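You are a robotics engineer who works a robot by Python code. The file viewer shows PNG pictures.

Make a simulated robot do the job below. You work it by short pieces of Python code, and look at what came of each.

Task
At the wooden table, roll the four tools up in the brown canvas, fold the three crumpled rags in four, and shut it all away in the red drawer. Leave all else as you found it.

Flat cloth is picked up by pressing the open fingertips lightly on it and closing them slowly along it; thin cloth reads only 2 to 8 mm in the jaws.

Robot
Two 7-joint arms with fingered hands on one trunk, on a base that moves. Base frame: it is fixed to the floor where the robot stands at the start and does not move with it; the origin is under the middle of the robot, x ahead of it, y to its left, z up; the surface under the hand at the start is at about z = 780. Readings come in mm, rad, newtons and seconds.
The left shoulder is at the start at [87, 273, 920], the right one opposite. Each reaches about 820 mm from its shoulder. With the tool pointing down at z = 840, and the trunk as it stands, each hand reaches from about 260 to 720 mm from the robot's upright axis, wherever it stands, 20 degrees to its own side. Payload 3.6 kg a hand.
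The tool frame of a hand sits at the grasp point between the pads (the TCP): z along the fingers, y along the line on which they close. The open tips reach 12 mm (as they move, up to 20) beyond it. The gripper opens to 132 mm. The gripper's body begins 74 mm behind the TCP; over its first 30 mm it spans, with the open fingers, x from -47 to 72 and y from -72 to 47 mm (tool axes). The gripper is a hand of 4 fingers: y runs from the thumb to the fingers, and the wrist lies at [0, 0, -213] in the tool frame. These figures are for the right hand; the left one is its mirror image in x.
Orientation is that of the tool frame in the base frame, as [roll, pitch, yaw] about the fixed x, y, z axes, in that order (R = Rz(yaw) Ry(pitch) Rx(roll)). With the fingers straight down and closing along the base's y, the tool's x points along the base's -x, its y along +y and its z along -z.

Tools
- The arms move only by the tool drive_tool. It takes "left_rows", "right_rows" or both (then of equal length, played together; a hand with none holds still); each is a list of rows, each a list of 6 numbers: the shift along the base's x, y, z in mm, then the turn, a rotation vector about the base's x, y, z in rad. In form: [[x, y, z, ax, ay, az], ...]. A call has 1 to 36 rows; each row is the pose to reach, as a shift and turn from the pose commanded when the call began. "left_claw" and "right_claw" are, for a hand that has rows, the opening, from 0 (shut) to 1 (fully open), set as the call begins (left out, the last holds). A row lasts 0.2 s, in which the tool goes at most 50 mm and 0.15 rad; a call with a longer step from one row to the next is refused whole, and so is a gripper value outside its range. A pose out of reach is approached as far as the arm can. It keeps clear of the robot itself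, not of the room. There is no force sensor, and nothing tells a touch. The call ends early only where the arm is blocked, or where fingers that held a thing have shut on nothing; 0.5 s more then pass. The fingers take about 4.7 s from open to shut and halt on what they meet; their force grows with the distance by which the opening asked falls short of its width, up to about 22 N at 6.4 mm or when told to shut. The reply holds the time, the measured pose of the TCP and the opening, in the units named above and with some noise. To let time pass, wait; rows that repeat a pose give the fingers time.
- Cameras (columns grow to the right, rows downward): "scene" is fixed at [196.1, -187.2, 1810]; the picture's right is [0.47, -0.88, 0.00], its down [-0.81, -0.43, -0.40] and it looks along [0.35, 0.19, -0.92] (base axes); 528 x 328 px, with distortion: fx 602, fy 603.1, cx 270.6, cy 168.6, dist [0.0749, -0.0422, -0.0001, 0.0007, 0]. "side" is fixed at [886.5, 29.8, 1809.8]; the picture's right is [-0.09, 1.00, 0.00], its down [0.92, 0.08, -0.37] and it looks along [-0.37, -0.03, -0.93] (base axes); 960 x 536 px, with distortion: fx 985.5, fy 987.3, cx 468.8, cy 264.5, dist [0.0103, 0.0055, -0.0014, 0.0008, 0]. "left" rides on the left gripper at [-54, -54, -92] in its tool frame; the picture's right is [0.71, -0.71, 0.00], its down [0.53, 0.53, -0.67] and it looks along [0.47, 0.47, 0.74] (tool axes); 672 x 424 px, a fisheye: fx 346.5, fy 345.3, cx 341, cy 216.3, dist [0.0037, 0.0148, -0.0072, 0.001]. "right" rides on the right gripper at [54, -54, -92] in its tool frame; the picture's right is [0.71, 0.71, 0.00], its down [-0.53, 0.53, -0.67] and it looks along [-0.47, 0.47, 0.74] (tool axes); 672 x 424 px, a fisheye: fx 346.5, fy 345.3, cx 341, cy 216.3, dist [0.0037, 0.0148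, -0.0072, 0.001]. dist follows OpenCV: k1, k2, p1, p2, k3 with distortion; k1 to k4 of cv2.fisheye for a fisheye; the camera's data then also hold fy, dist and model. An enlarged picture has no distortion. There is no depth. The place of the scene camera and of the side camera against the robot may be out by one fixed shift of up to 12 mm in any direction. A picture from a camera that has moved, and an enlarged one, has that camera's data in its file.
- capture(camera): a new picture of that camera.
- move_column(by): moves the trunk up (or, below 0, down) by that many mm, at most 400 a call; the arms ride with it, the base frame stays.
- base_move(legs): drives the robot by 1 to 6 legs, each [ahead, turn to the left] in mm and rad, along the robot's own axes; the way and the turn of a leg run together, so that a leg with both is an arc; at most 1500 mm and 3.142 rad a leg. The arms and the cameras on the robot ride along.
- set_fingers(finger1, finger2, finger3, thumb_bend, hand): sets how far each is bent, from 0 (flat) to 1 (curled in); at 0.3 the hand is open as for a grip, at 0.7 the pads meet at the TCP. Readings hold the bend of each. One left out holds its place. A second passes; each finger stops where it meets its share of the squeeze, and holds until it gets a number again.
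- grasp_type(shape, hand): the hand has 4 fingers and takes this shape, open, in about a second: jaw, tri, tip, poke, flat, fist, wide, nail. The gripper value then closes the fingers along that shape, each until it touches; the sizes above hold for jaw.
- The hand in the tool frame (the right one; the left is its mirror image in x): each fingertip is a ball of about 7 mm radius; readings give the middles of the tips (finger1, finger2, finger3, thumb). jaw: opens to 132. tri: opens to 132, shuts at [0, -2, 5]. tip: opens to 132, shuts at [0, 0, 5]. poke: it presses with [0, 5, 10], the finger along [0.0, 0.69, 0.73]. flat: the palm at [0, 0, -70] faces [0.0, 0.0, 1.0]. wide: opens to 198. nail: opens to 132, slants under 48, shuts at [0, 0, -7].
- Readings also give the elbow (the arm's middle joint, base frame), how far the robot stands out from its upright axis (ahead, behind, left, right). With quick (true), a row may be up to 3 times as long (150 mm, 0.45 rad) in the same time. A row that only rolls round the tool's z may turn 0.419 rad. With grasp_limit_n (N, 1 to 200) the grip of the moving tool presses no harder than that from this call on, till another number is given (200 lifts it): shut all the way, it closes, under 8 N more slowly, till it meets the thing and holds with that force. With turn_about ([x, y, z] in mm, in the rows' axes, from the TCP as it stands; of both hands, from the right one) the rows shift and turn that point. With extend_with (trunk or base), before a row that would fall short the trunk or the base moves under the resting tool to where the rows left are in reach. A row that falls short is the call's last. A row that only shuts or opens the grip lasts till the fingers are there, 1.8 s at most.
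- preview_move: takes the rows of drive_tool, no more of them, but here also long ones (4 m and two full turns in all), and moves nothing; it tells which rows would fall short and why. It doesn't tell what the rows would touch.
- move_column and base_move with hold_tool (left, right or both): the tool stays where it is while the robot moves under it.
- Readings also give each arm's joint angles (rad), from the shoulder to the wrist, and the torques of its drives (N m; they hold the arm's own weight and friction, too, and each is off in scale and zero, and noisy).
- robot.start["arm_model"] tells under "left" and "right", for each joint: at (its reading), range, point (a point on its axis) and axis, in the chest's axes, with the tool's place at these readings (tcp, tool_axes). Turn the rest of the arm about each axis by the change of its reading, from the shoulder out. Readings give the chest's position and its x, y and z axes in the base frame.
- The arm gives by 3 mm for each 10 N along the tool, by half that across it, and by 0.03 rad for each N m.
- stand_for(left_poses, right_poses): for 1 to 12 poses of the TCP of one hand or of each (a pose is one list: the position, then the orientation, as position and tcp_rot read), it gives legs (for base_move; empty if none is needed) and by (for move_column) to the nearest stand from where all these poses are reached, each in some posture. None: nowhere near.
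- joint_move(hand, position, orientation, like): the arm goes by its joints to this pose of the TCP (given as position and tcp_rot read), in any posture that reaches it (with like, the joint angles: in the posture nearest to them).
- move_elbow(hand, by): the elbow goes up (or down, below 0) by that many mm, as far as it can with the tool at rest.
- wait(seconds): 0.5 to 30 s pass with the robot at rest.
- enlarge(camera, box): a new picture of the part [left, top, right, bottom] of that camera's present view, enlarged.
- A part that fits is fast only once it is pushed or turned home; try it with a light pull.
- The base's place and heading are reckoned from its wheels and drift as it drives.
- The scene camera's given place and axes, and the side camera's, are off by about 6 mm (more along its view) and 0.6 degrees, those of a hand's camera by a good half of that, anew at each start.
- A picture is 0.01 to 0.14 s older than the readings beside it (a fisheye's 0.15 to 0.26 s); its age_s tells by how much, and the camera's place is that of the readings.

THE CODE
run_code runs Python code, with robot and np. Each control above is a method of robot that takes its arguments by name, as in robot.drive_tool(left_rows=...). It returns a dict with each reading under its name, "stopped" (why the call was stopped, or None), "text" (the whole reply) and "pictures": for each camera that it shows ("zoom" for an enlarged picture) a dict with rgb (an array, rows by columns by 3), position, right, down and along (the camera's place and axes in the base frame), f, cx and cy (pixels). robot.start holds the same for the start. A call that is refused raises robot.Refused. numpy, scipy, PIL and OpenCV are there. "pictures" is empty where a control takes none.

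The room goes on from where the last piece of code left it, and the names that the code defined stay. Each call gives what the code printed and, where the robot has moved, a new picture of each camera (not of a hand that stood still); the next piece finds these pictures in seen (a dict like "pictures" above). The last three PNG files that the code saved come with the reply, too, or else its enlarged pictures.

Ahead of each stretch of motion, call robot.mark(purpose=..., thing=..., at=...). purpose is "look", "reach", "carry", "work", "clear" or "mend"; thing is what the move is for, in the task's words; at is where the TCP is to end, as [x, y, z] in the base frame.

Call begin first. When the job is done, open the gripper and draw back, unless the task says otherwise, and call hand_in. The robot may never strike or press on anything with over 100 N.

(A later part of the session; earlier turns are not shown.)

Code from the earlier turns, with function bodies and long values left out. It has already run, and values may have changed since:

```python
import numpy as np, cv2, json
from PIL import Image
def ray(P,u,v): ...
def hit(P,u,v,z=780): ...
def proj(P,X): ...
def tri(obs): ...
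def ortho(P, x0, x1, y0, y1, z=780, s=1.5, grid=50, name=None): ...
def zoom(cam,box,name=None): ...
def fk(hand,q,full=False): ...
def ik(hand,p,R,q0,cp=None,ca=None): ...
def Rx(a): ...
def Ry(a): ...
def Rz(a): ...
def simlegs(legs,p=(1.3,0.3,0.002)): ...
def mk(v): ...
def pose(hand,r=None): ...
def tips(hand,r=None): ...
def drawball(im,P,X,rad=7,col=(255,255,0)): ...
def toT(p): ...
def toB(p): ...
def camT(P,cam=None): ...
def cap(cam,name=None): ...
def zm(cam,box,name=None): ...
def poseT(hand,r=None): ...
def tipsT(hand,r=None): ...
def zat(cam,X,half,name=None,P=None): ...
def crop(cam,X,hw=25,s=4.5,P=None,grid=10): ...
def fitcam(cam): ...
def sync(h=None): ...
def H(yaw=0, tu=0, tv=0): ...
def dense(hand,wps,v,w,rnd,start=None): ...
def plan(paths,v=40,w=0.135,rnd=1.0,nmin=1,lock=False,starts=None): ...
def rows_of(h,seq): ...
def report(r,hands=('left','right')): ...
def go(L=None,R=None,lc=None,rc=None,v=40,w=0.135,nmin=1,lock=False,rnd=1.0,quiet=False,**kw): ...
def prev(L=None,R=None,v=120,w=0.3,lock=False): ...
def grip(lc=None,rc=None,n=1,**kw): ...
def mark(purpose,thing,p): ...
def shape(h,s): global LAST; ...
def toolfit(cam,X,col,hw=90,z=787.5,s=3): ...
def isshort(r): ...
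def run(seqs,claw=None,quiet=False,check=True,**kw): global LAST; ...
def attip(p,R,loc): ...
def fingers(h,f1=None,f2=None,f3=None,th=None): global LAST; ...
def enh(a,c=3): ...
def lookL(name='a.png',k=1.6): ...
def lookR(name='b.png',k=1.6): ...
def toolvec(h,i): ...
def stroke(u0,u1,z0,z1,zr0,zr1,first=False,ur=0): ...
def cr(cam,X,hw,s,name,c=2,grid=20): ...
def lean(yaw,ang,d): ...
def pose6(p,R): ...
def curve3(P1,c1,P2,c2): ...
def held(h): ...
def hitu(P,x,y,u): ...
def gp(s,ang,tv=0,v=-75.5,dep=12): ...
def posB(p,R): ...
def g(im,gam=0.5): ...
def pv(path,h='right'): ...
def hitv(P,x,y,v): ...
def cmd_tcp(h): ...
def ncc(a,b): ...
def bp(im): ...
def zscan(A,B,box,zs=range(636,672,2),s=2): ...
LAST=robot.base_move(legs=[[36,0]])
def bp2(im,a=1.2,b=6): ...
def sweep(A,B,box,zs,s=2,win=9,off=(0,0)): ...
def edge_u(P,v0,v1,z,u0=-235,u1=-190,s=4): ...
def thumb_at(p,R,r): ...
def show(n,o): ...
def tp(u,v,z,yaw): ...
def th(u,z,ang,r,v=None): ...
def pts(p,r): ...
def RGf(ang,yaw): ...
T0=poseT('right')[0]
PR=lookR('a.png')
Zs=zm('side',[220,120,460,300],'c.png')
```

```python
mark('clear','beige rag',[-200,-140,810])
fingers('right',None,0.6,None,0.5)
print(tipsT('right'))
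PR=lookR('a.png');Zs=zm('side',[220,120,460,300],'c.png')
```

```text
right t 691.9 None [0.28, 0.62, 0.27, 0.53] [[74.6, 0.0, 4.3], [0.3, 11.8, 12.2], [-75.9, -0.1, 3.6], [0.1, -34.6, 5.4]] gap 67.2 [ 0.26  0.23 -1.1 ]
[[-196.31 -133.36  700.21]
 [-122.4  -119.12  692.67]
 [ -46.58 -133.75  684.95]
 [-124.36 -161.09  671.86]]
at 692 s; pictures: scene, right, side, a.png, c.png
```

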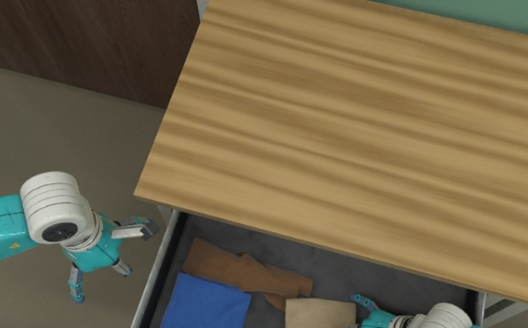

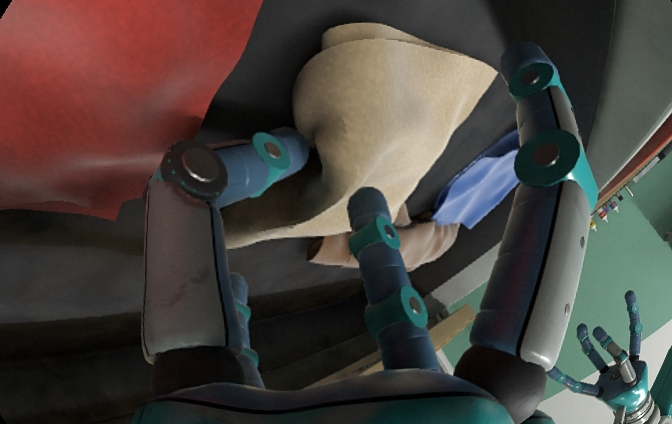

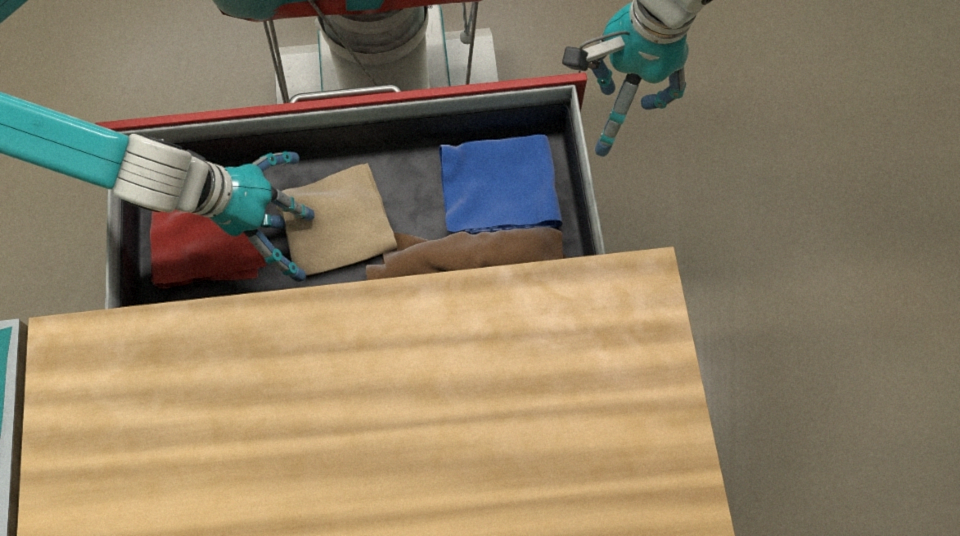

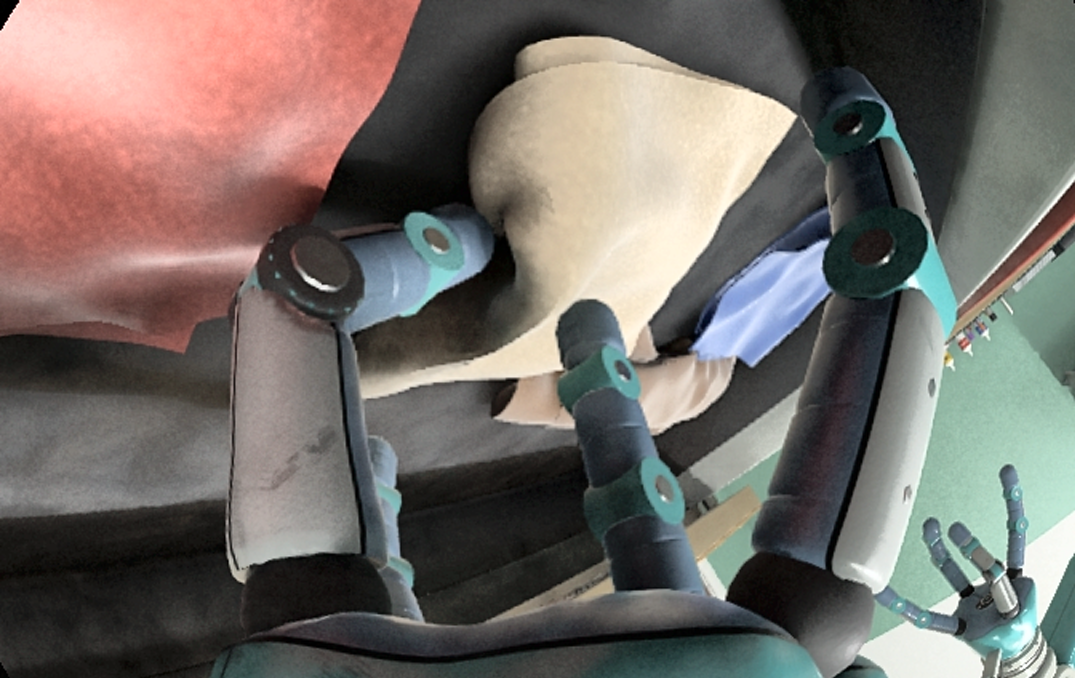

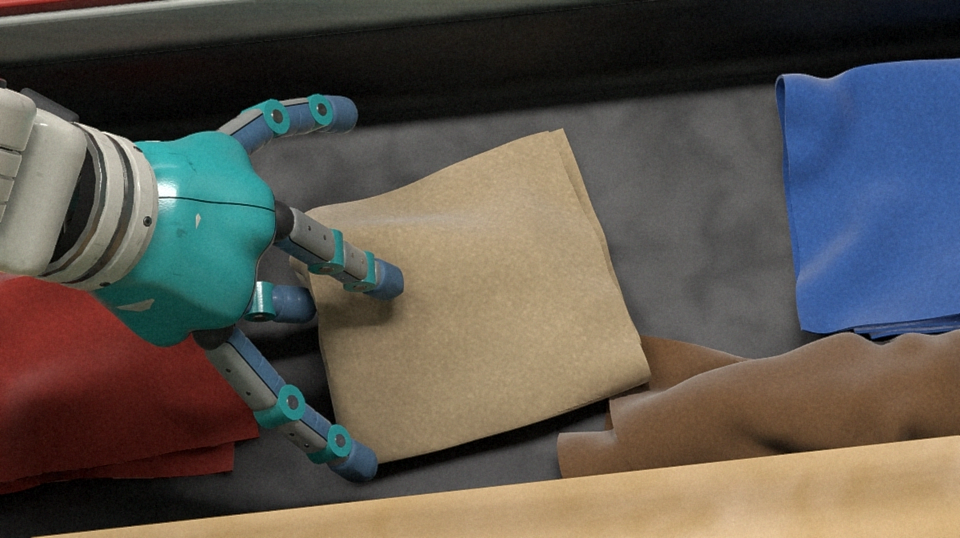

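```python
go(R=[([-122,-143,703],H(-2,-3,31),4),([-124,-147,730],H(0,0,22),10),([-150,-145,790],H(0,4,8),20),([-205,-135,805],H(-10,8,0),20)],w=0.1)
PR=lookR('a.png');Zs=zm('side',[220,140,460,300],'c.png');ZR=zat('right',[-170,-130,675],80,'b.png')
```

```text
right t=694.8 pos [-204.5 -135.6  803.8] err [ 0.5 -0.6 -1.2] rot err [-0.3 -0.1  0.1] gap 69.6 fingers q [2.299, 0.998, -1.552, 2.309, 1.92, -1.297, 0.332]
at 695 s; pictures: scene, right, side, a.png, c.png, b.png
```

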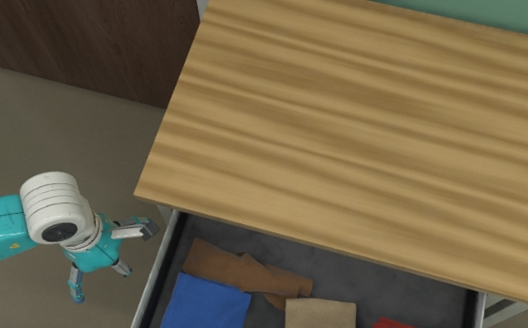

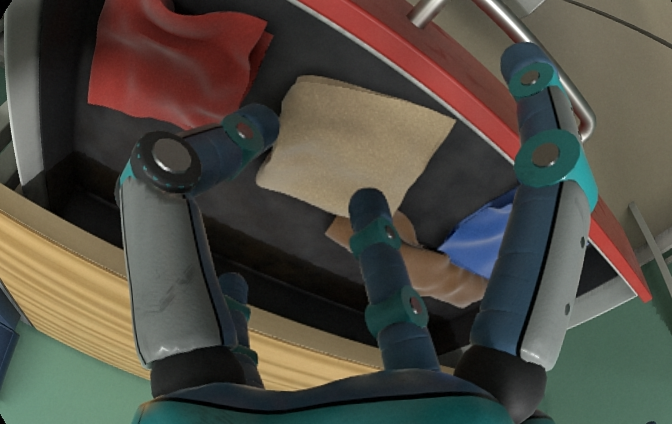

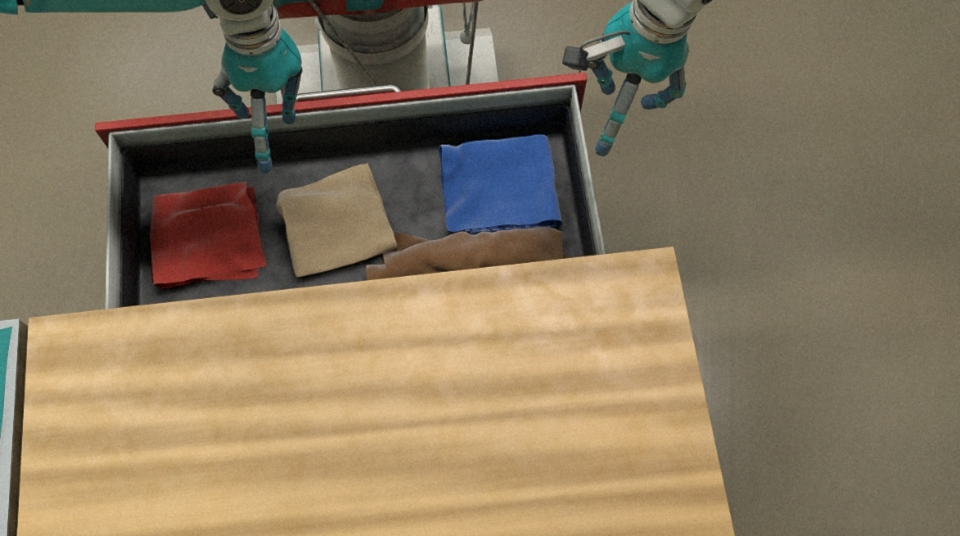

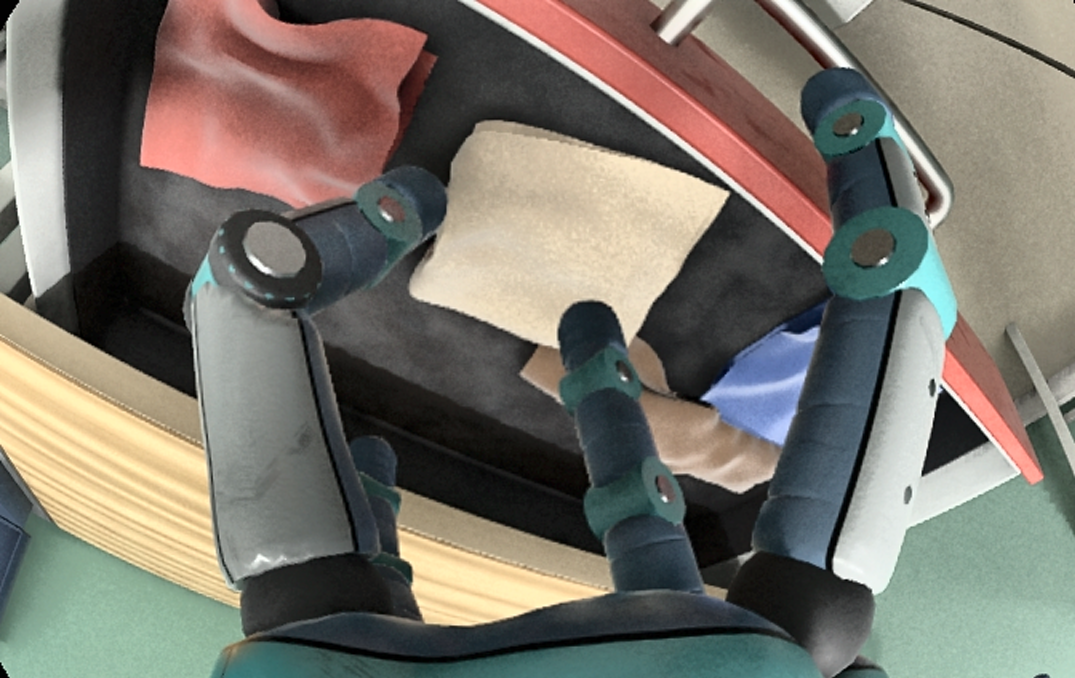

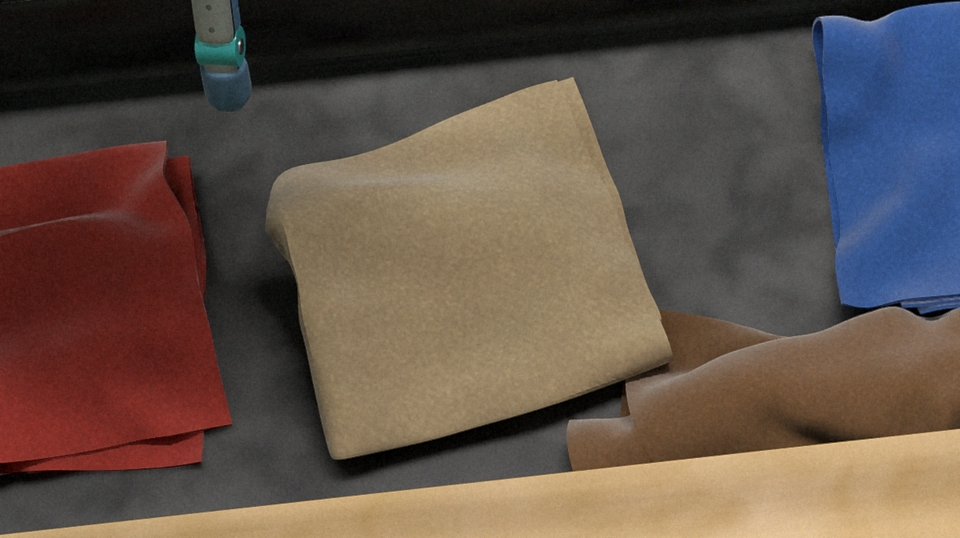

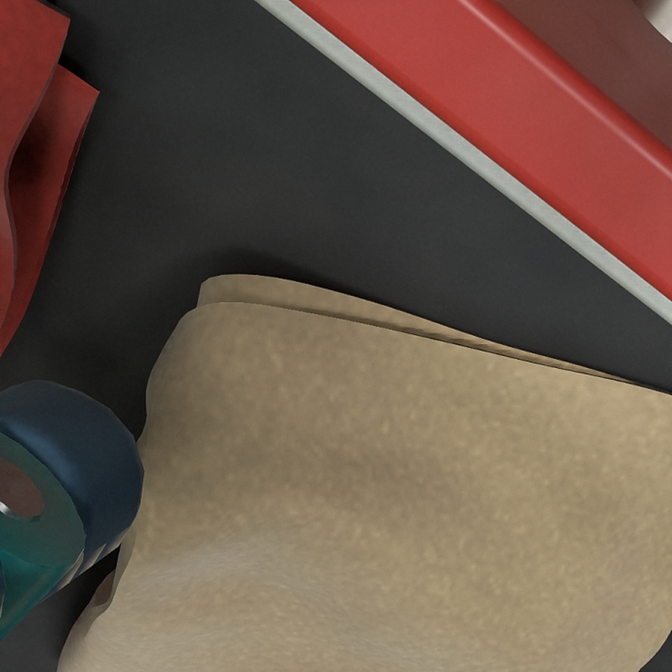

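```python
S=cap('side');Zw=zm('side',[120,110,600,320])
Image.fromarray(ortho(Zw,-240,0,-350,220,z=668,s=2,grid=20)).save('a.png')
ZR2=zm('right',[230,50,470,240])
Image.fromarray(np.hstack([enh(ortho(P,-220,-30,-190,0,z=668,s=2.6,grid=20)) for P in (Zs,ZR2)])).save('b.png')
Image.fromarray(enh(ZR2['rgb'])).save('c.png')
print('far crease corner',tri([(Zs,338,458),(PR,411/1.6,293/1.6)]))
print('near free corner',tri([(Zs,574,78),(PR,730/1.6,192/1.6)]))
print('red crease L',tri([(Zs,166,142),(PR,427/1.6,37/1.6)]))
```

```text
far crease corner (array([ -49.37, -139.66,  664.24]), [2.9, 2.9])
near free corner (array([-203.39,  -43.11,  652.05]), [3.4, 3.4])
red crease L (array([-186.34, -199.8 ,  661.55]), [1.8, 1.8])
at 695 s; pictures: a.png, b.png, c.png
```

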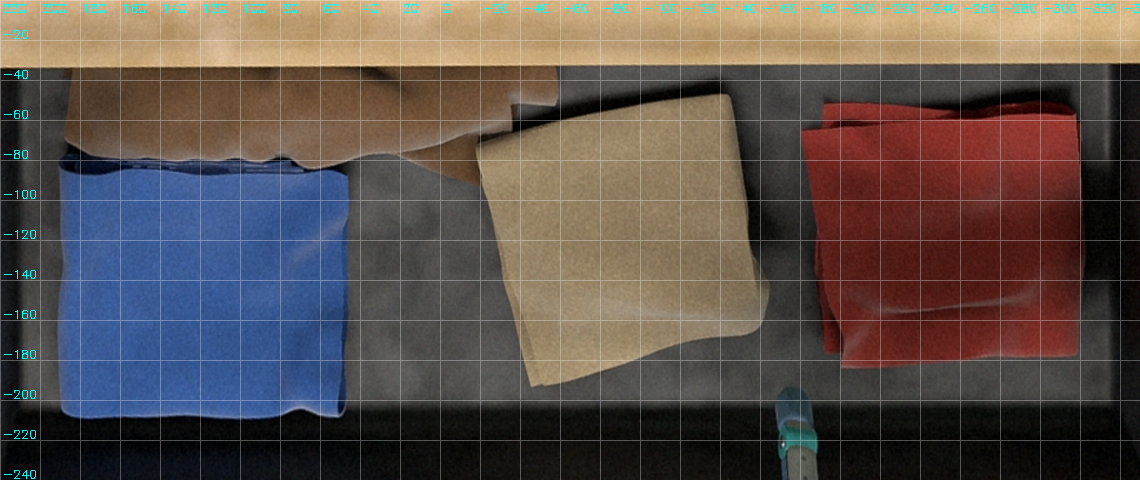

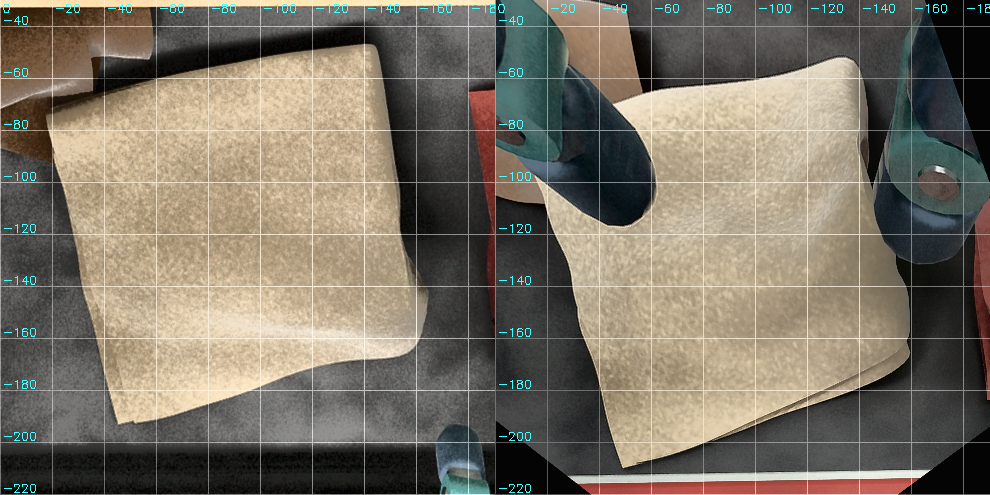

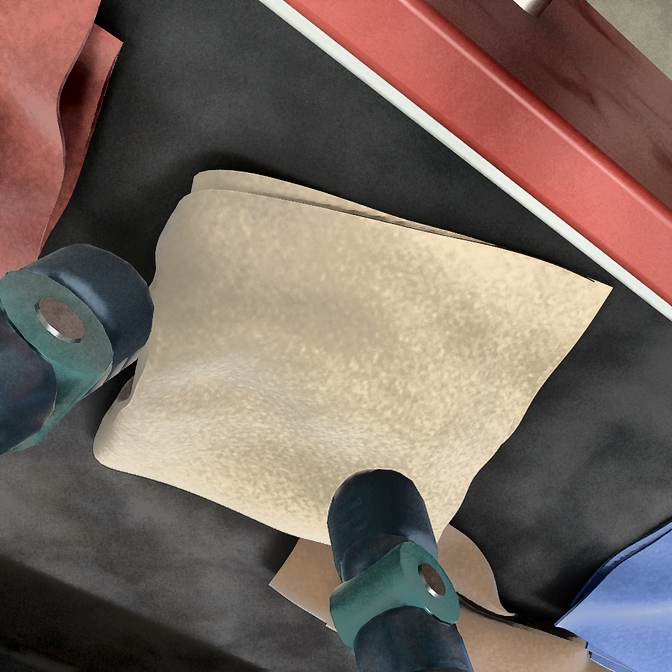

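```python
ZS=zm('side',[270,155,405,285])
box=(-200,-45,-165,-20)
best=None
for off in [(4,0),(4,-3),(4,-6),(4,3),(4,-9)]:
    Zm,Cm=sweep(ZR2,ZS,box,np.arange(650,712,1.0),s=2,win=10,off=off)
    print(off,round(float(np.median(Cm)),3))
    if best is None or np.median(Cm)>best[0]:best=(np.median(Cm),Zm,Cm,off)
_,Zm,Cm,off=best
im=cv2.applyColorMap(np.clip((Zm-655)*5,0,255).astype(np.uint8),cv2.COLORMAP_JET)[:,:,::-1].copy();im[Cm<0.3]=0
Image.fromarray(cv2.resize(np.hstack([im,enh(ortho(ZS,*box,z=675,s=2,grid=20))]),None,fx=2,fy=2)).save('a.png')
for u in range(-60,-195,-15):
    print(u,[(int(Zm[int((box[1]-u)*2),int((box[3]-v)*2)]) if Cm[int((box[1]-u)*2),int((box[3]-v)*2)]>0.3 else 0) for v in range(-40,-160,-15)])
```

```text
(4, 0) 0.334
(4, -3) 0.391
(4, -6) 0.45
(4, 3) 0.282
(4, -9) 0.345
-60 [666, 666, 666, 665, 664, 665, 667, 667]
-75 [0, 666, 666, 665, 0, 0, 669, 668]
-90 [0, 0, 0, 669, 669, 0, 682, 680]
-105 [0, 0, 0, 670, 672, 0, 691, 689]
-120 [0, 0, 0, 0, 0, 0, 696, 674]
-135 [660, 0, 0, 680, 682, 0, 0, 704]
-150 [658, 673, 0, 0, 688, 689, 706, 0]
-165 [656, 0, 665, 658, 0, 697, 697, 663]
-180 [656, 659, 656, 657, 658, 656, 658, 662]
at 695 s; pictures: a.png
```

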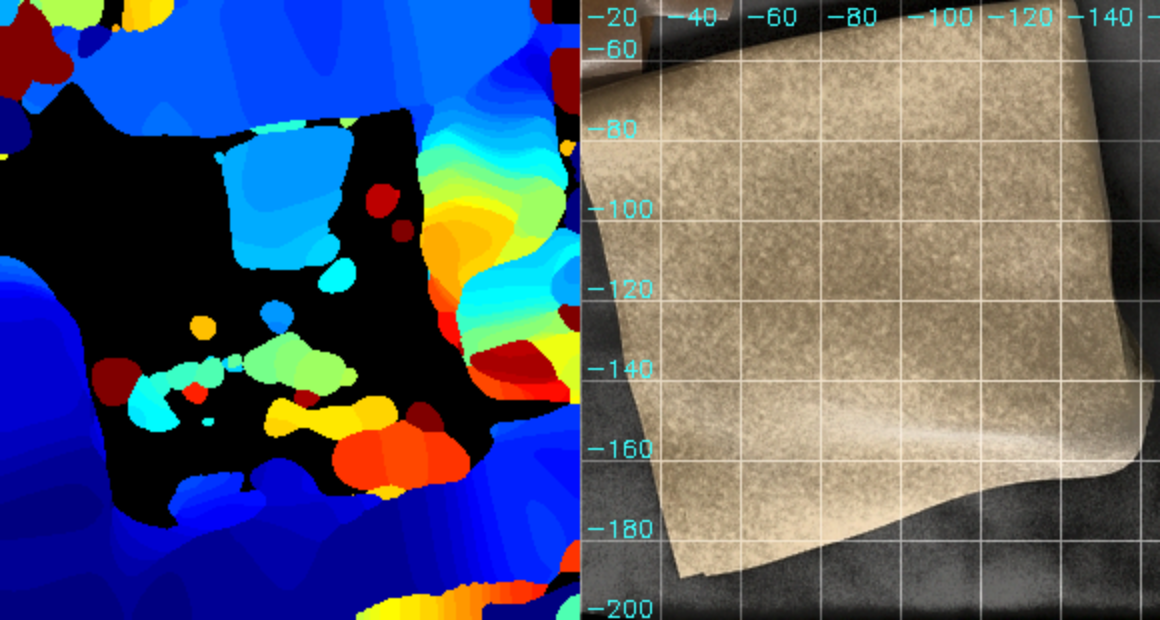

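```python
ZR3=zm('right',[265,55,375,150]);Image.fromarray(enh(ZR3['rgb'])).save('a.png')
ZS3=zm('side',[268,172,338,232]);Image.fromarray(enh(ZS3['rgb'])).save('b.png')
poly=[(195,190),(230,189),(300,200),(380,222),(480,245),(611,288)]
print('T1 near edge');curve3(Zs,[(285,171),(320,162),(370,151),(420,130),(480,106),(560,81)],ZR2,poly)
```

```text
T1 near edge
(285, 171) [-164.72 -155.77  669.7 ] 0.06 [203.63 189.75]
(320, 162) [-169.71 -143.37  664.29] 0.04 [255.09 192.94]
(370, 151) [-175.17 -125.09  658.4 ] 0.1 [322.73 206.25]
(420, 130) [-182.45 -105.65  657.45] 0.02 [393.6  225.13]
(480, 106) [-191.35  -82.41  654.99] 0.06 [475.6  243.99]
(560, 81) [-200.34  -51.12  651.87] 0.07 [574.1  275.89]
at 695 s; pictures: a.png, b.png
```

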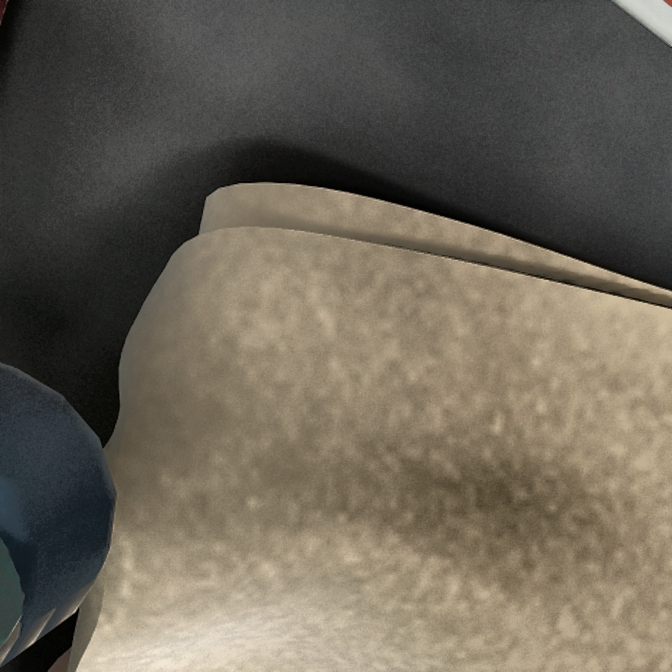

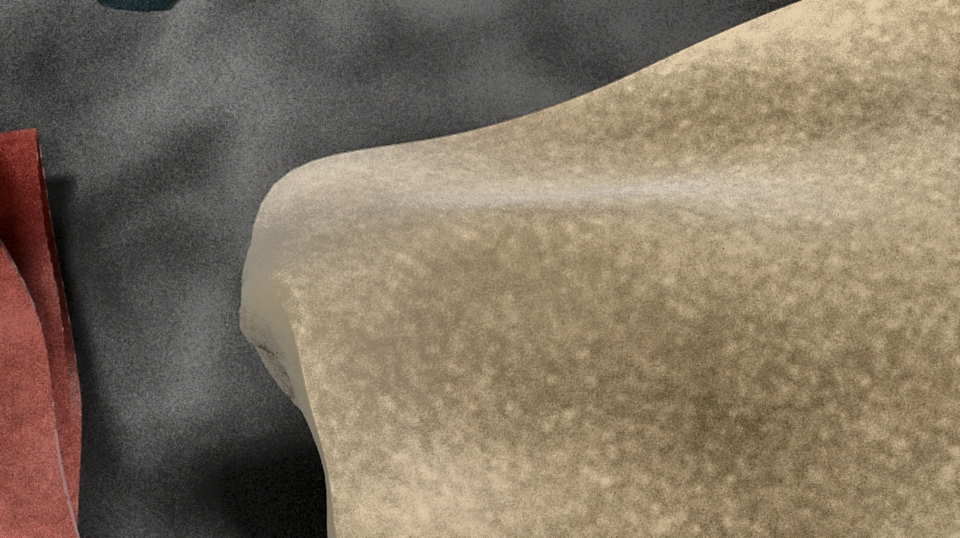

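```python
ZRr=zm('right',[80,0,290,150]);ZSr=zm('side',[140,170,275,295])
Image.fromarray(enh(ZRr['rgb'])).save('b.png')
box=(-200,-45,-330,-175)
best=None
for off in [(4,-3),(4,-6),(4,-9),(4,0)]:
    Zm,Cm=sweep(ZRr,ZSr,box,np.arange(650,705,1.0),s=2,win=10,off=off)
    print(off,round(float(np.median(Cm)),3))
    if best is None or np.median(Cm)>best[0]:best=(np.median(Cm),Zm,Cm,off)
_,Zm,Cm,off=best
im=cv2.applyColorMap(np.clip((Zm-655)*5,0,255).astype(np.uint8),cv2.COLORMAP_JET)[:,:,::-1].copy();im[Cm<0.3]=0
Image.fromarray(np.hstack([im,enh(ortho(ZSr,*box,z=660,s=2,grid=20)),enh(ortho(ZRr,*box,z=660,s=2,grid=20))])).resize((1395,465)).save('a.png')
for u in range(-60,-195,-15):
    print(u,[(int(Zm[int((box[1]-u)*2),int((box[3]-v)*2)]) if Cm[int((box[1]-u)*2),int((box[3]-v)*2)]>0.3 else 0) for v in range(-195,-320,-15)])
```

```text
(4, -3) 0.404
(4, -6) 0.367
(4, -9) 0.36
(4, 0) 0.356
-60 [0, 0, 658, 661, 0, 673, 674, 704, 678]
-75 [0, 0, 664, 665, 668, 673, 673, 675, 674]
-90 [702, 0, 0, 0, 701, 0, 669, 672, 671]
-105 [653, 692, 691, 672, 689, 0, 667, 668, 668]
-120 [668, 0, 657, 650, 650, 0, 0, 0, 668]
-135 [667, 0, 696, 691, 689, 694, 662, 0, 669]
-150 [674, 663, 690, 689, 674, 688, 0, 673, 669]
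-165 [676, 695, 695, 699, 662, 662, 0, 0, 669]
-180 [677, 669, 697, 0, 0, 697, 693, 669, 675]
at 695 s; pictures: b.png, a.png
```

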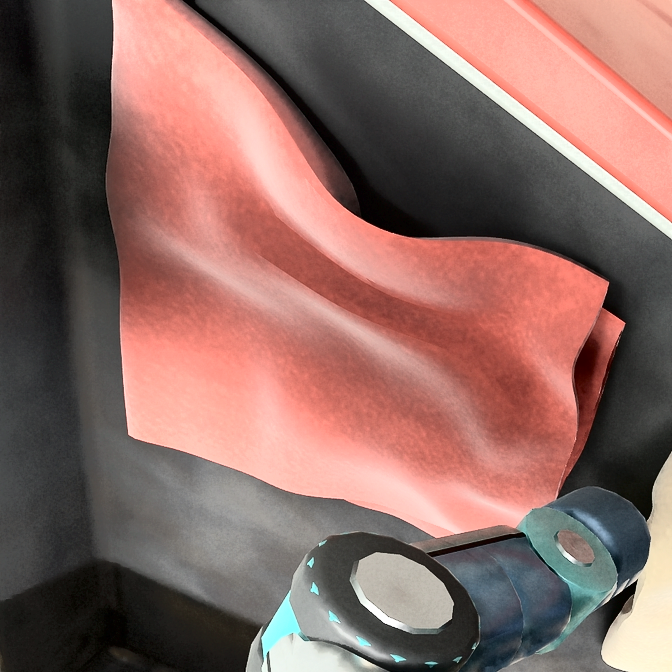

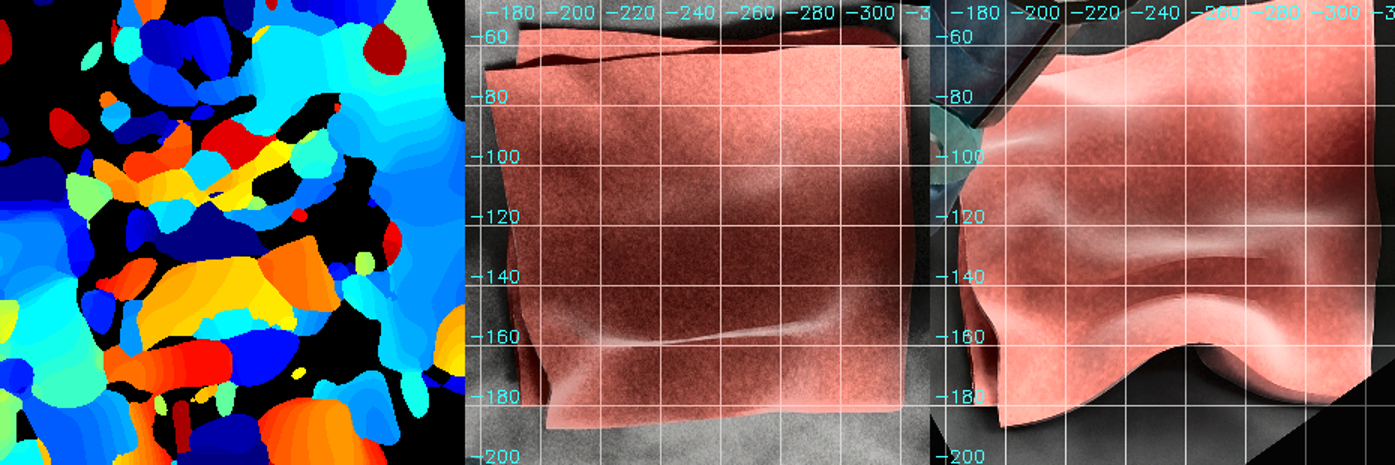

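```python
mark('work','beige rag',[-132,-134,677])
shape('right','jaw')
RJ=H(45,0,0)
go(R=[([-160,-134,770],H(25,3,0),8),([-128,-133,722],RJ,8)],rc=24,nmin=18,w=0.07,quiet=True)
go(R=[([-130,-134,696],RJ,7),([-134,-135,676],RJ,5)])
print(tipsT('right'))
PR=lookR('b.png')
go(R=[([-134,-135,700],RJ,8),([-142,-175,728],RJ,16),([-157,-243,722],RJ,16)])
PR=lookR('a.png');Zs=zm('side',[220,140,460,300],'c.png')
```

```text
right jaw [0.3, 0.32, 0.3, 0.31] [[72.8, 0.3, 5.0], [-0.6, 67.5, 9.2], [-73.6, 0.3, 4.6], [0.1, -72.2, 6.1]]
right t=701.6 pos [-133.3 -135.2  676. ] err [ 0.7 -0.2 -0. ] rot err [-0.   0.1  0.2] gap 24.0 jaw q [1.923, 0.871, -1.635, 2.03, 1.696, -1.236, -0.836]
[[-145.68 -147.56  670.64]
 [-146.35 -122.53  671.63]
 [-120.33 -121.71  670.86]
 [-120.36 -148.16  671.07]]
right t=704.4 pos [-156.6 -243.   721.2] err [ 0.4 -0.  -0.8] rot err [0.1 0.3 0.1] gap 24.0 jaw q [1.925, 1.278, -1.595, 2.255, 1.763, -1.306, -1.018]
at 704 s; pictures: scene, right, side, b.png, a.png, c.png
```

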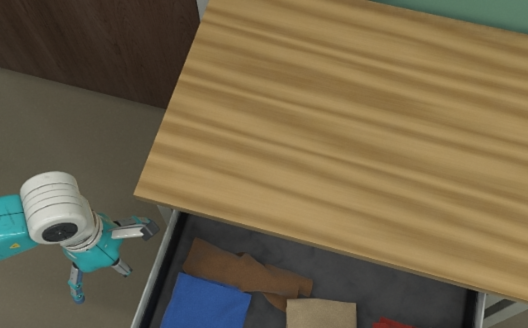

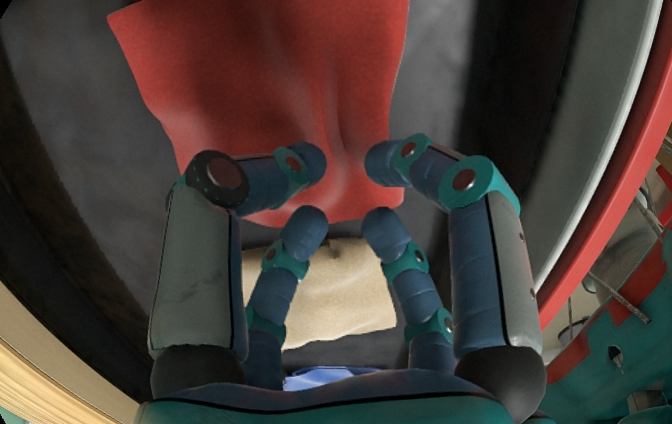

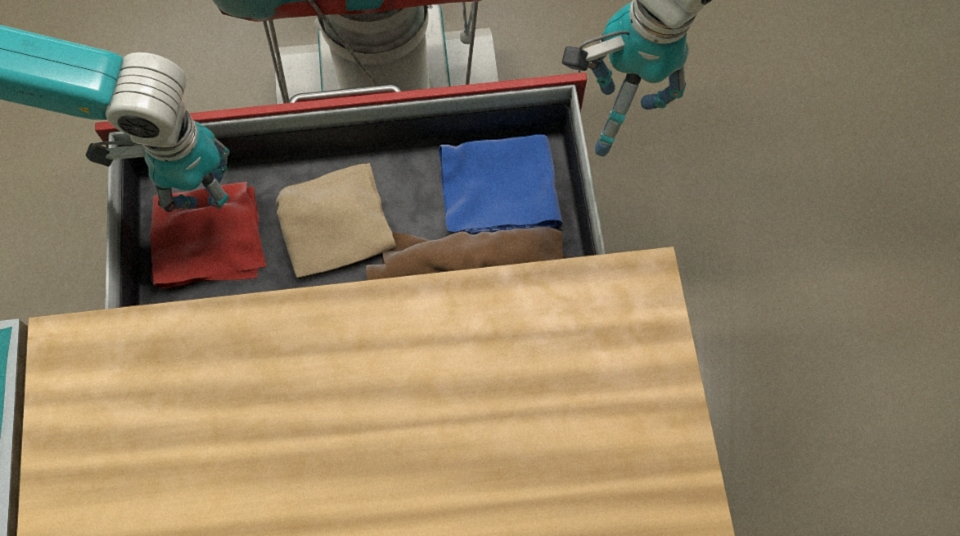

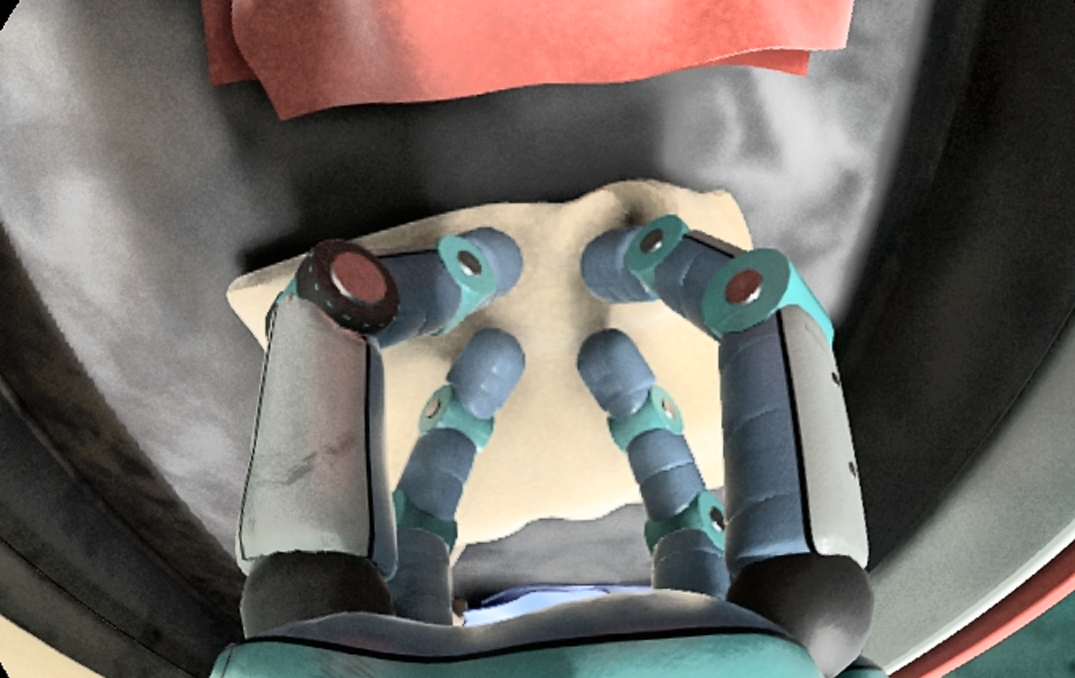

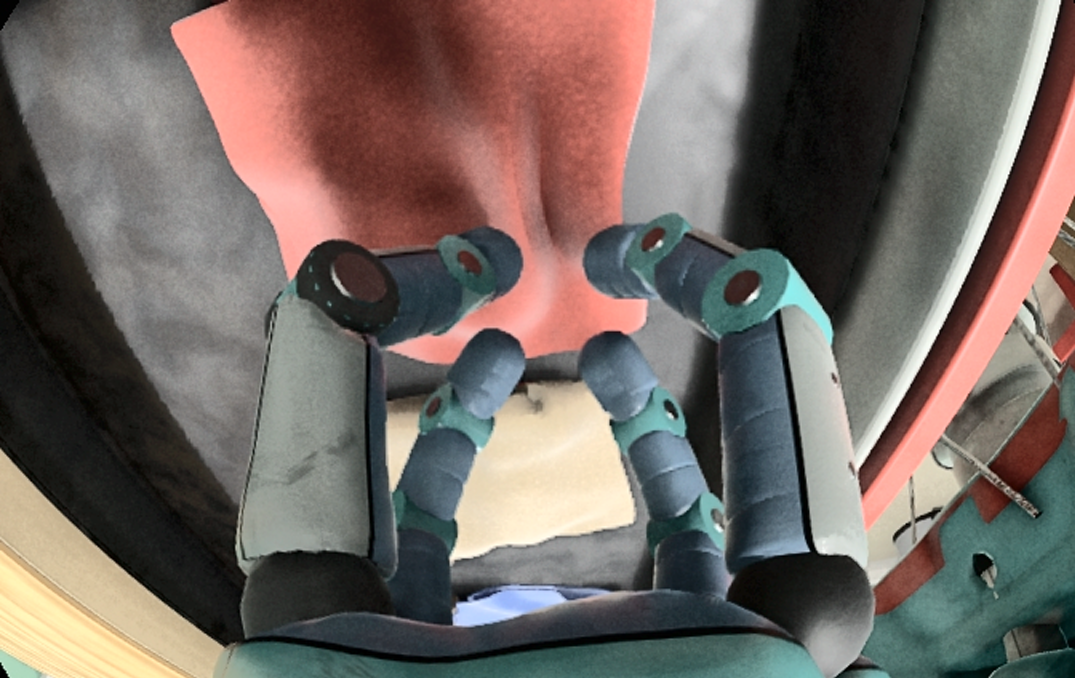

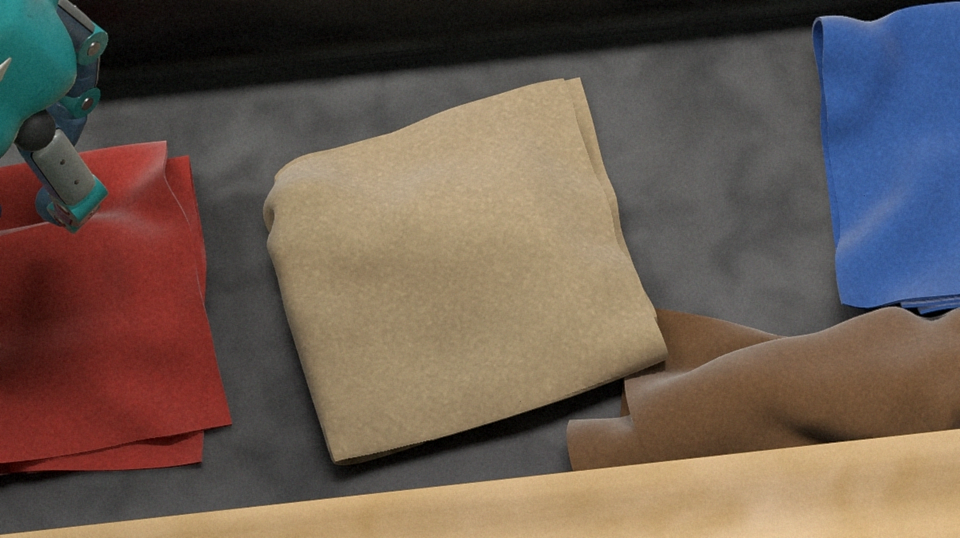

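```python
mark('work','red rag',[-158,-245,674])
go(R=[([-157,-244,697],RJ,8),([-159,-245,673.5],RJ,5)])
go(R=[([-159,-245,700],RJ,8),([-160,-225,770],RJ,20),([-200,-160,800],H(45,2,0),22)],quiet=True)
PR=lookR('a.png');Zw=zm('side',[120,110,600,320],'c.png')
ZRr=zm('right',[180,0,500,260],'b.png')
```

```text
right t=706.4 pos [-157.9 -245.2  672.8] err [ 1.1 -0.2 -0.7] rot err [0.1 0.3 0.1] gap 24.0 jaw q [1.85, 1.239, -1.674, 2.262, 1.63, -1.22, -0.977]
at 709 s; pictures: scene, right, side, a.png, c.png, b.png
```

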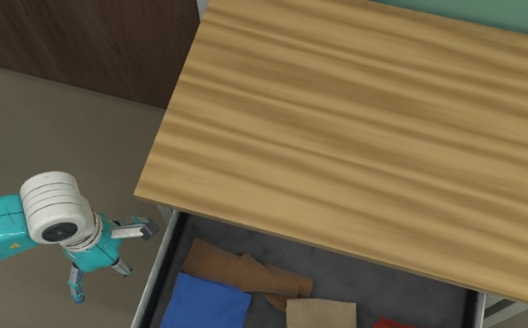

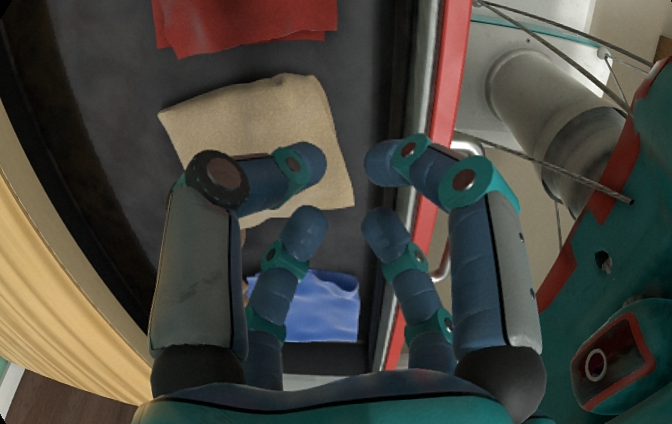

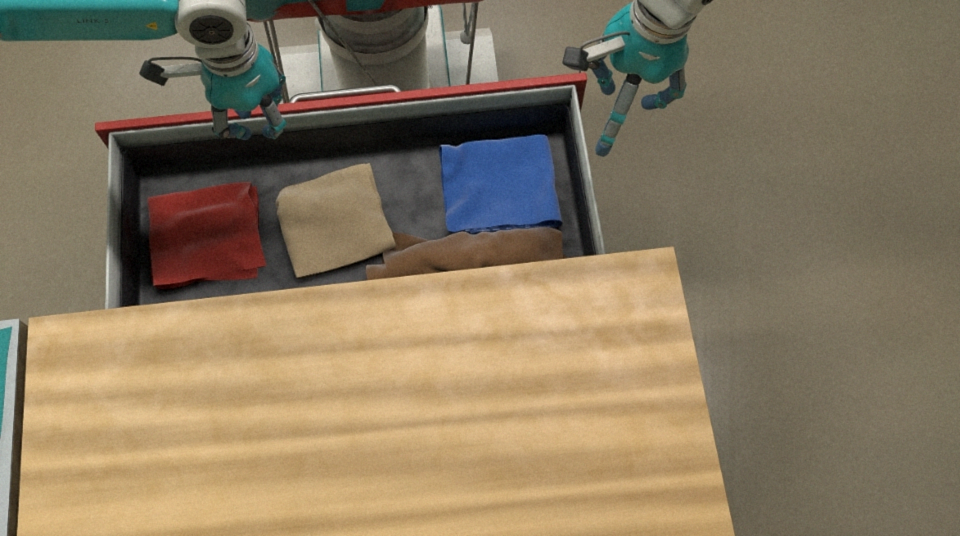

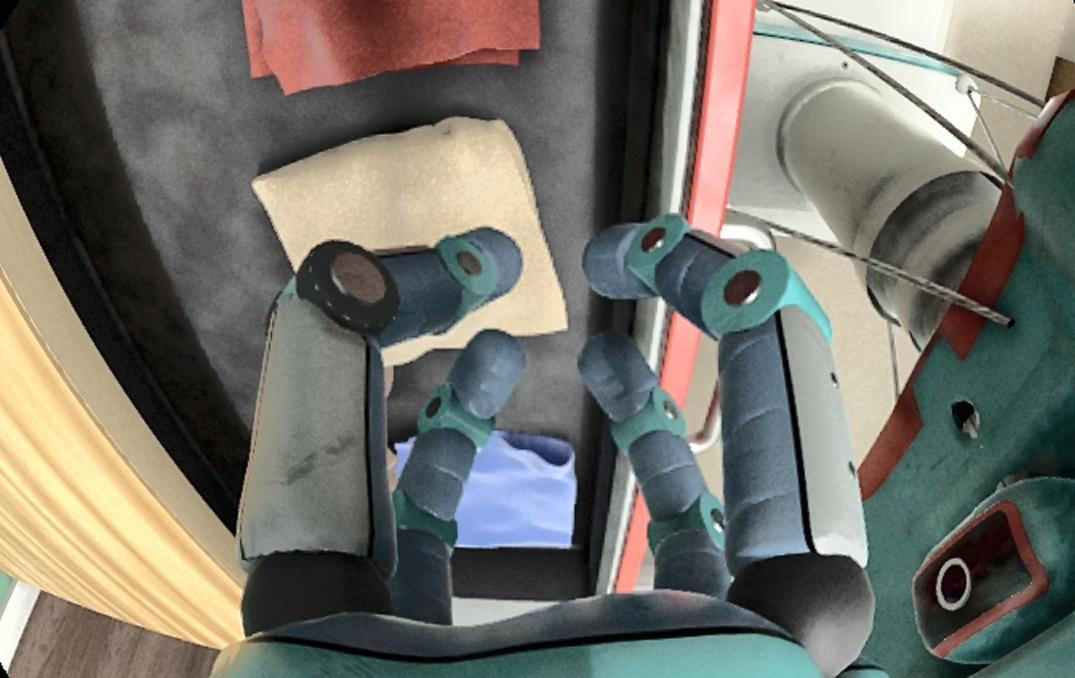

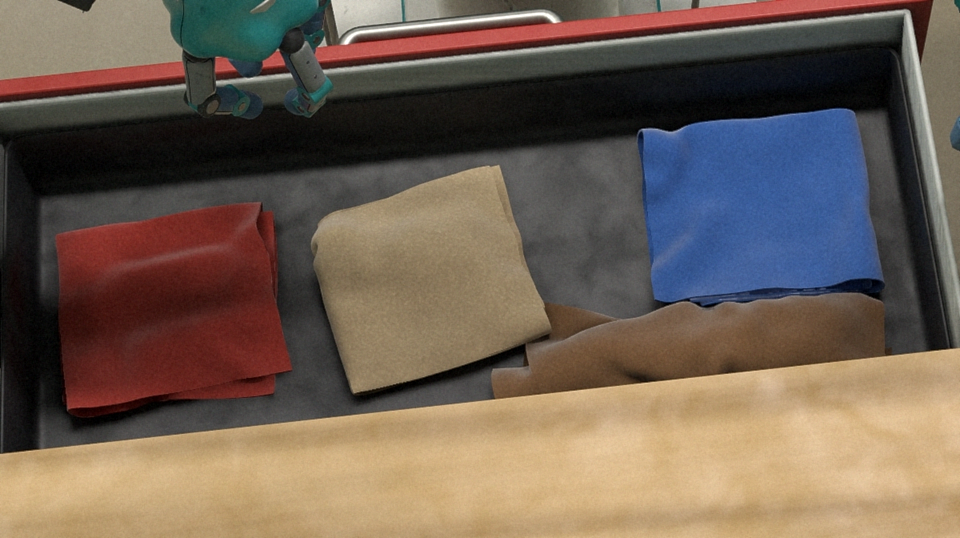

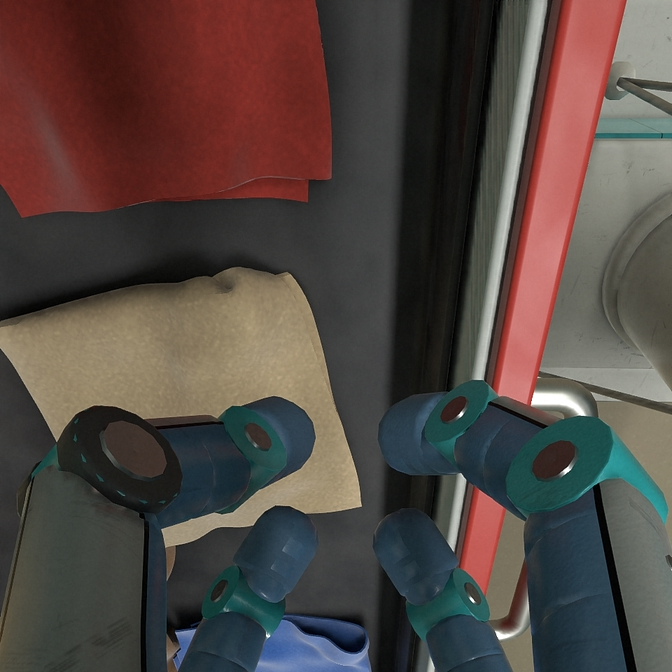

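```python
import inspect
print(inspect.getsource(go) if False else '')
print(poseT('right')); print(poseT('left'))
print(tipsT('right'))
cap('scene','s.png'); cap('side','d.png'); cap('right','r.png')
```

```text
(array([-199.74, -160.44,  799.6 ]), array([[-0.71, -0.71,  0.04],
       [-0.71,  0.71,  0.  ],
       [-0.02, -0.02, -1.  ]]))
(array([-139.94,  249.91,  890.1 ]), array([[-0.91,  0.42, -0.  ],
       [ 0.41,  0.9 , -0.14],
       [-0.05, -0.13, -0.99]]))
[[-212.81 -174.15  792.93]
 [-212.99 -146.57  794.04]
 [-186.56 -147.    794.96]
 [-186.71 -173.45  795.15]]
at 709 s; pictures: s.png, d.png, r.png
```

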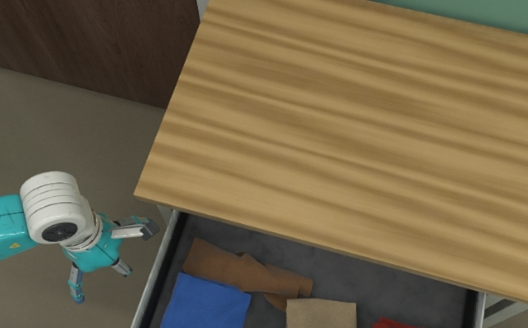

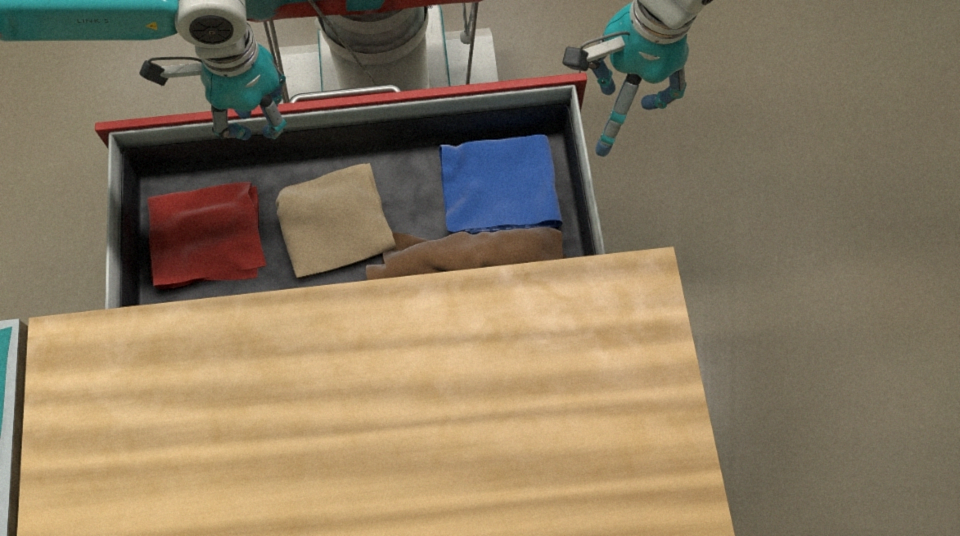

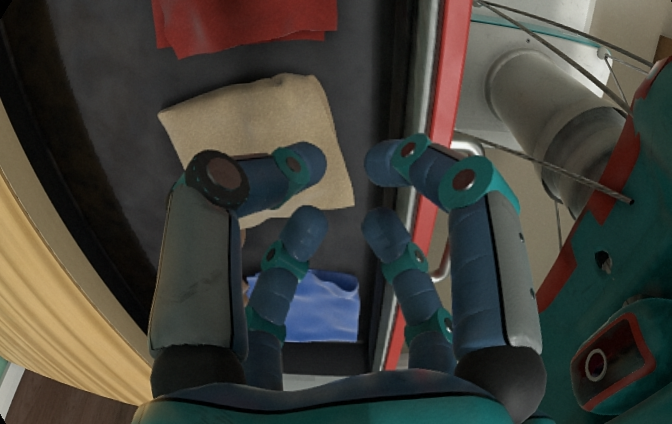

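```python
zm('scene',[150,205,350,328],'z1.png')
zm('side',[340,190,600,300],'z2.png')
```

```text
at 709 s; pictures: z1.png, z2.png
```

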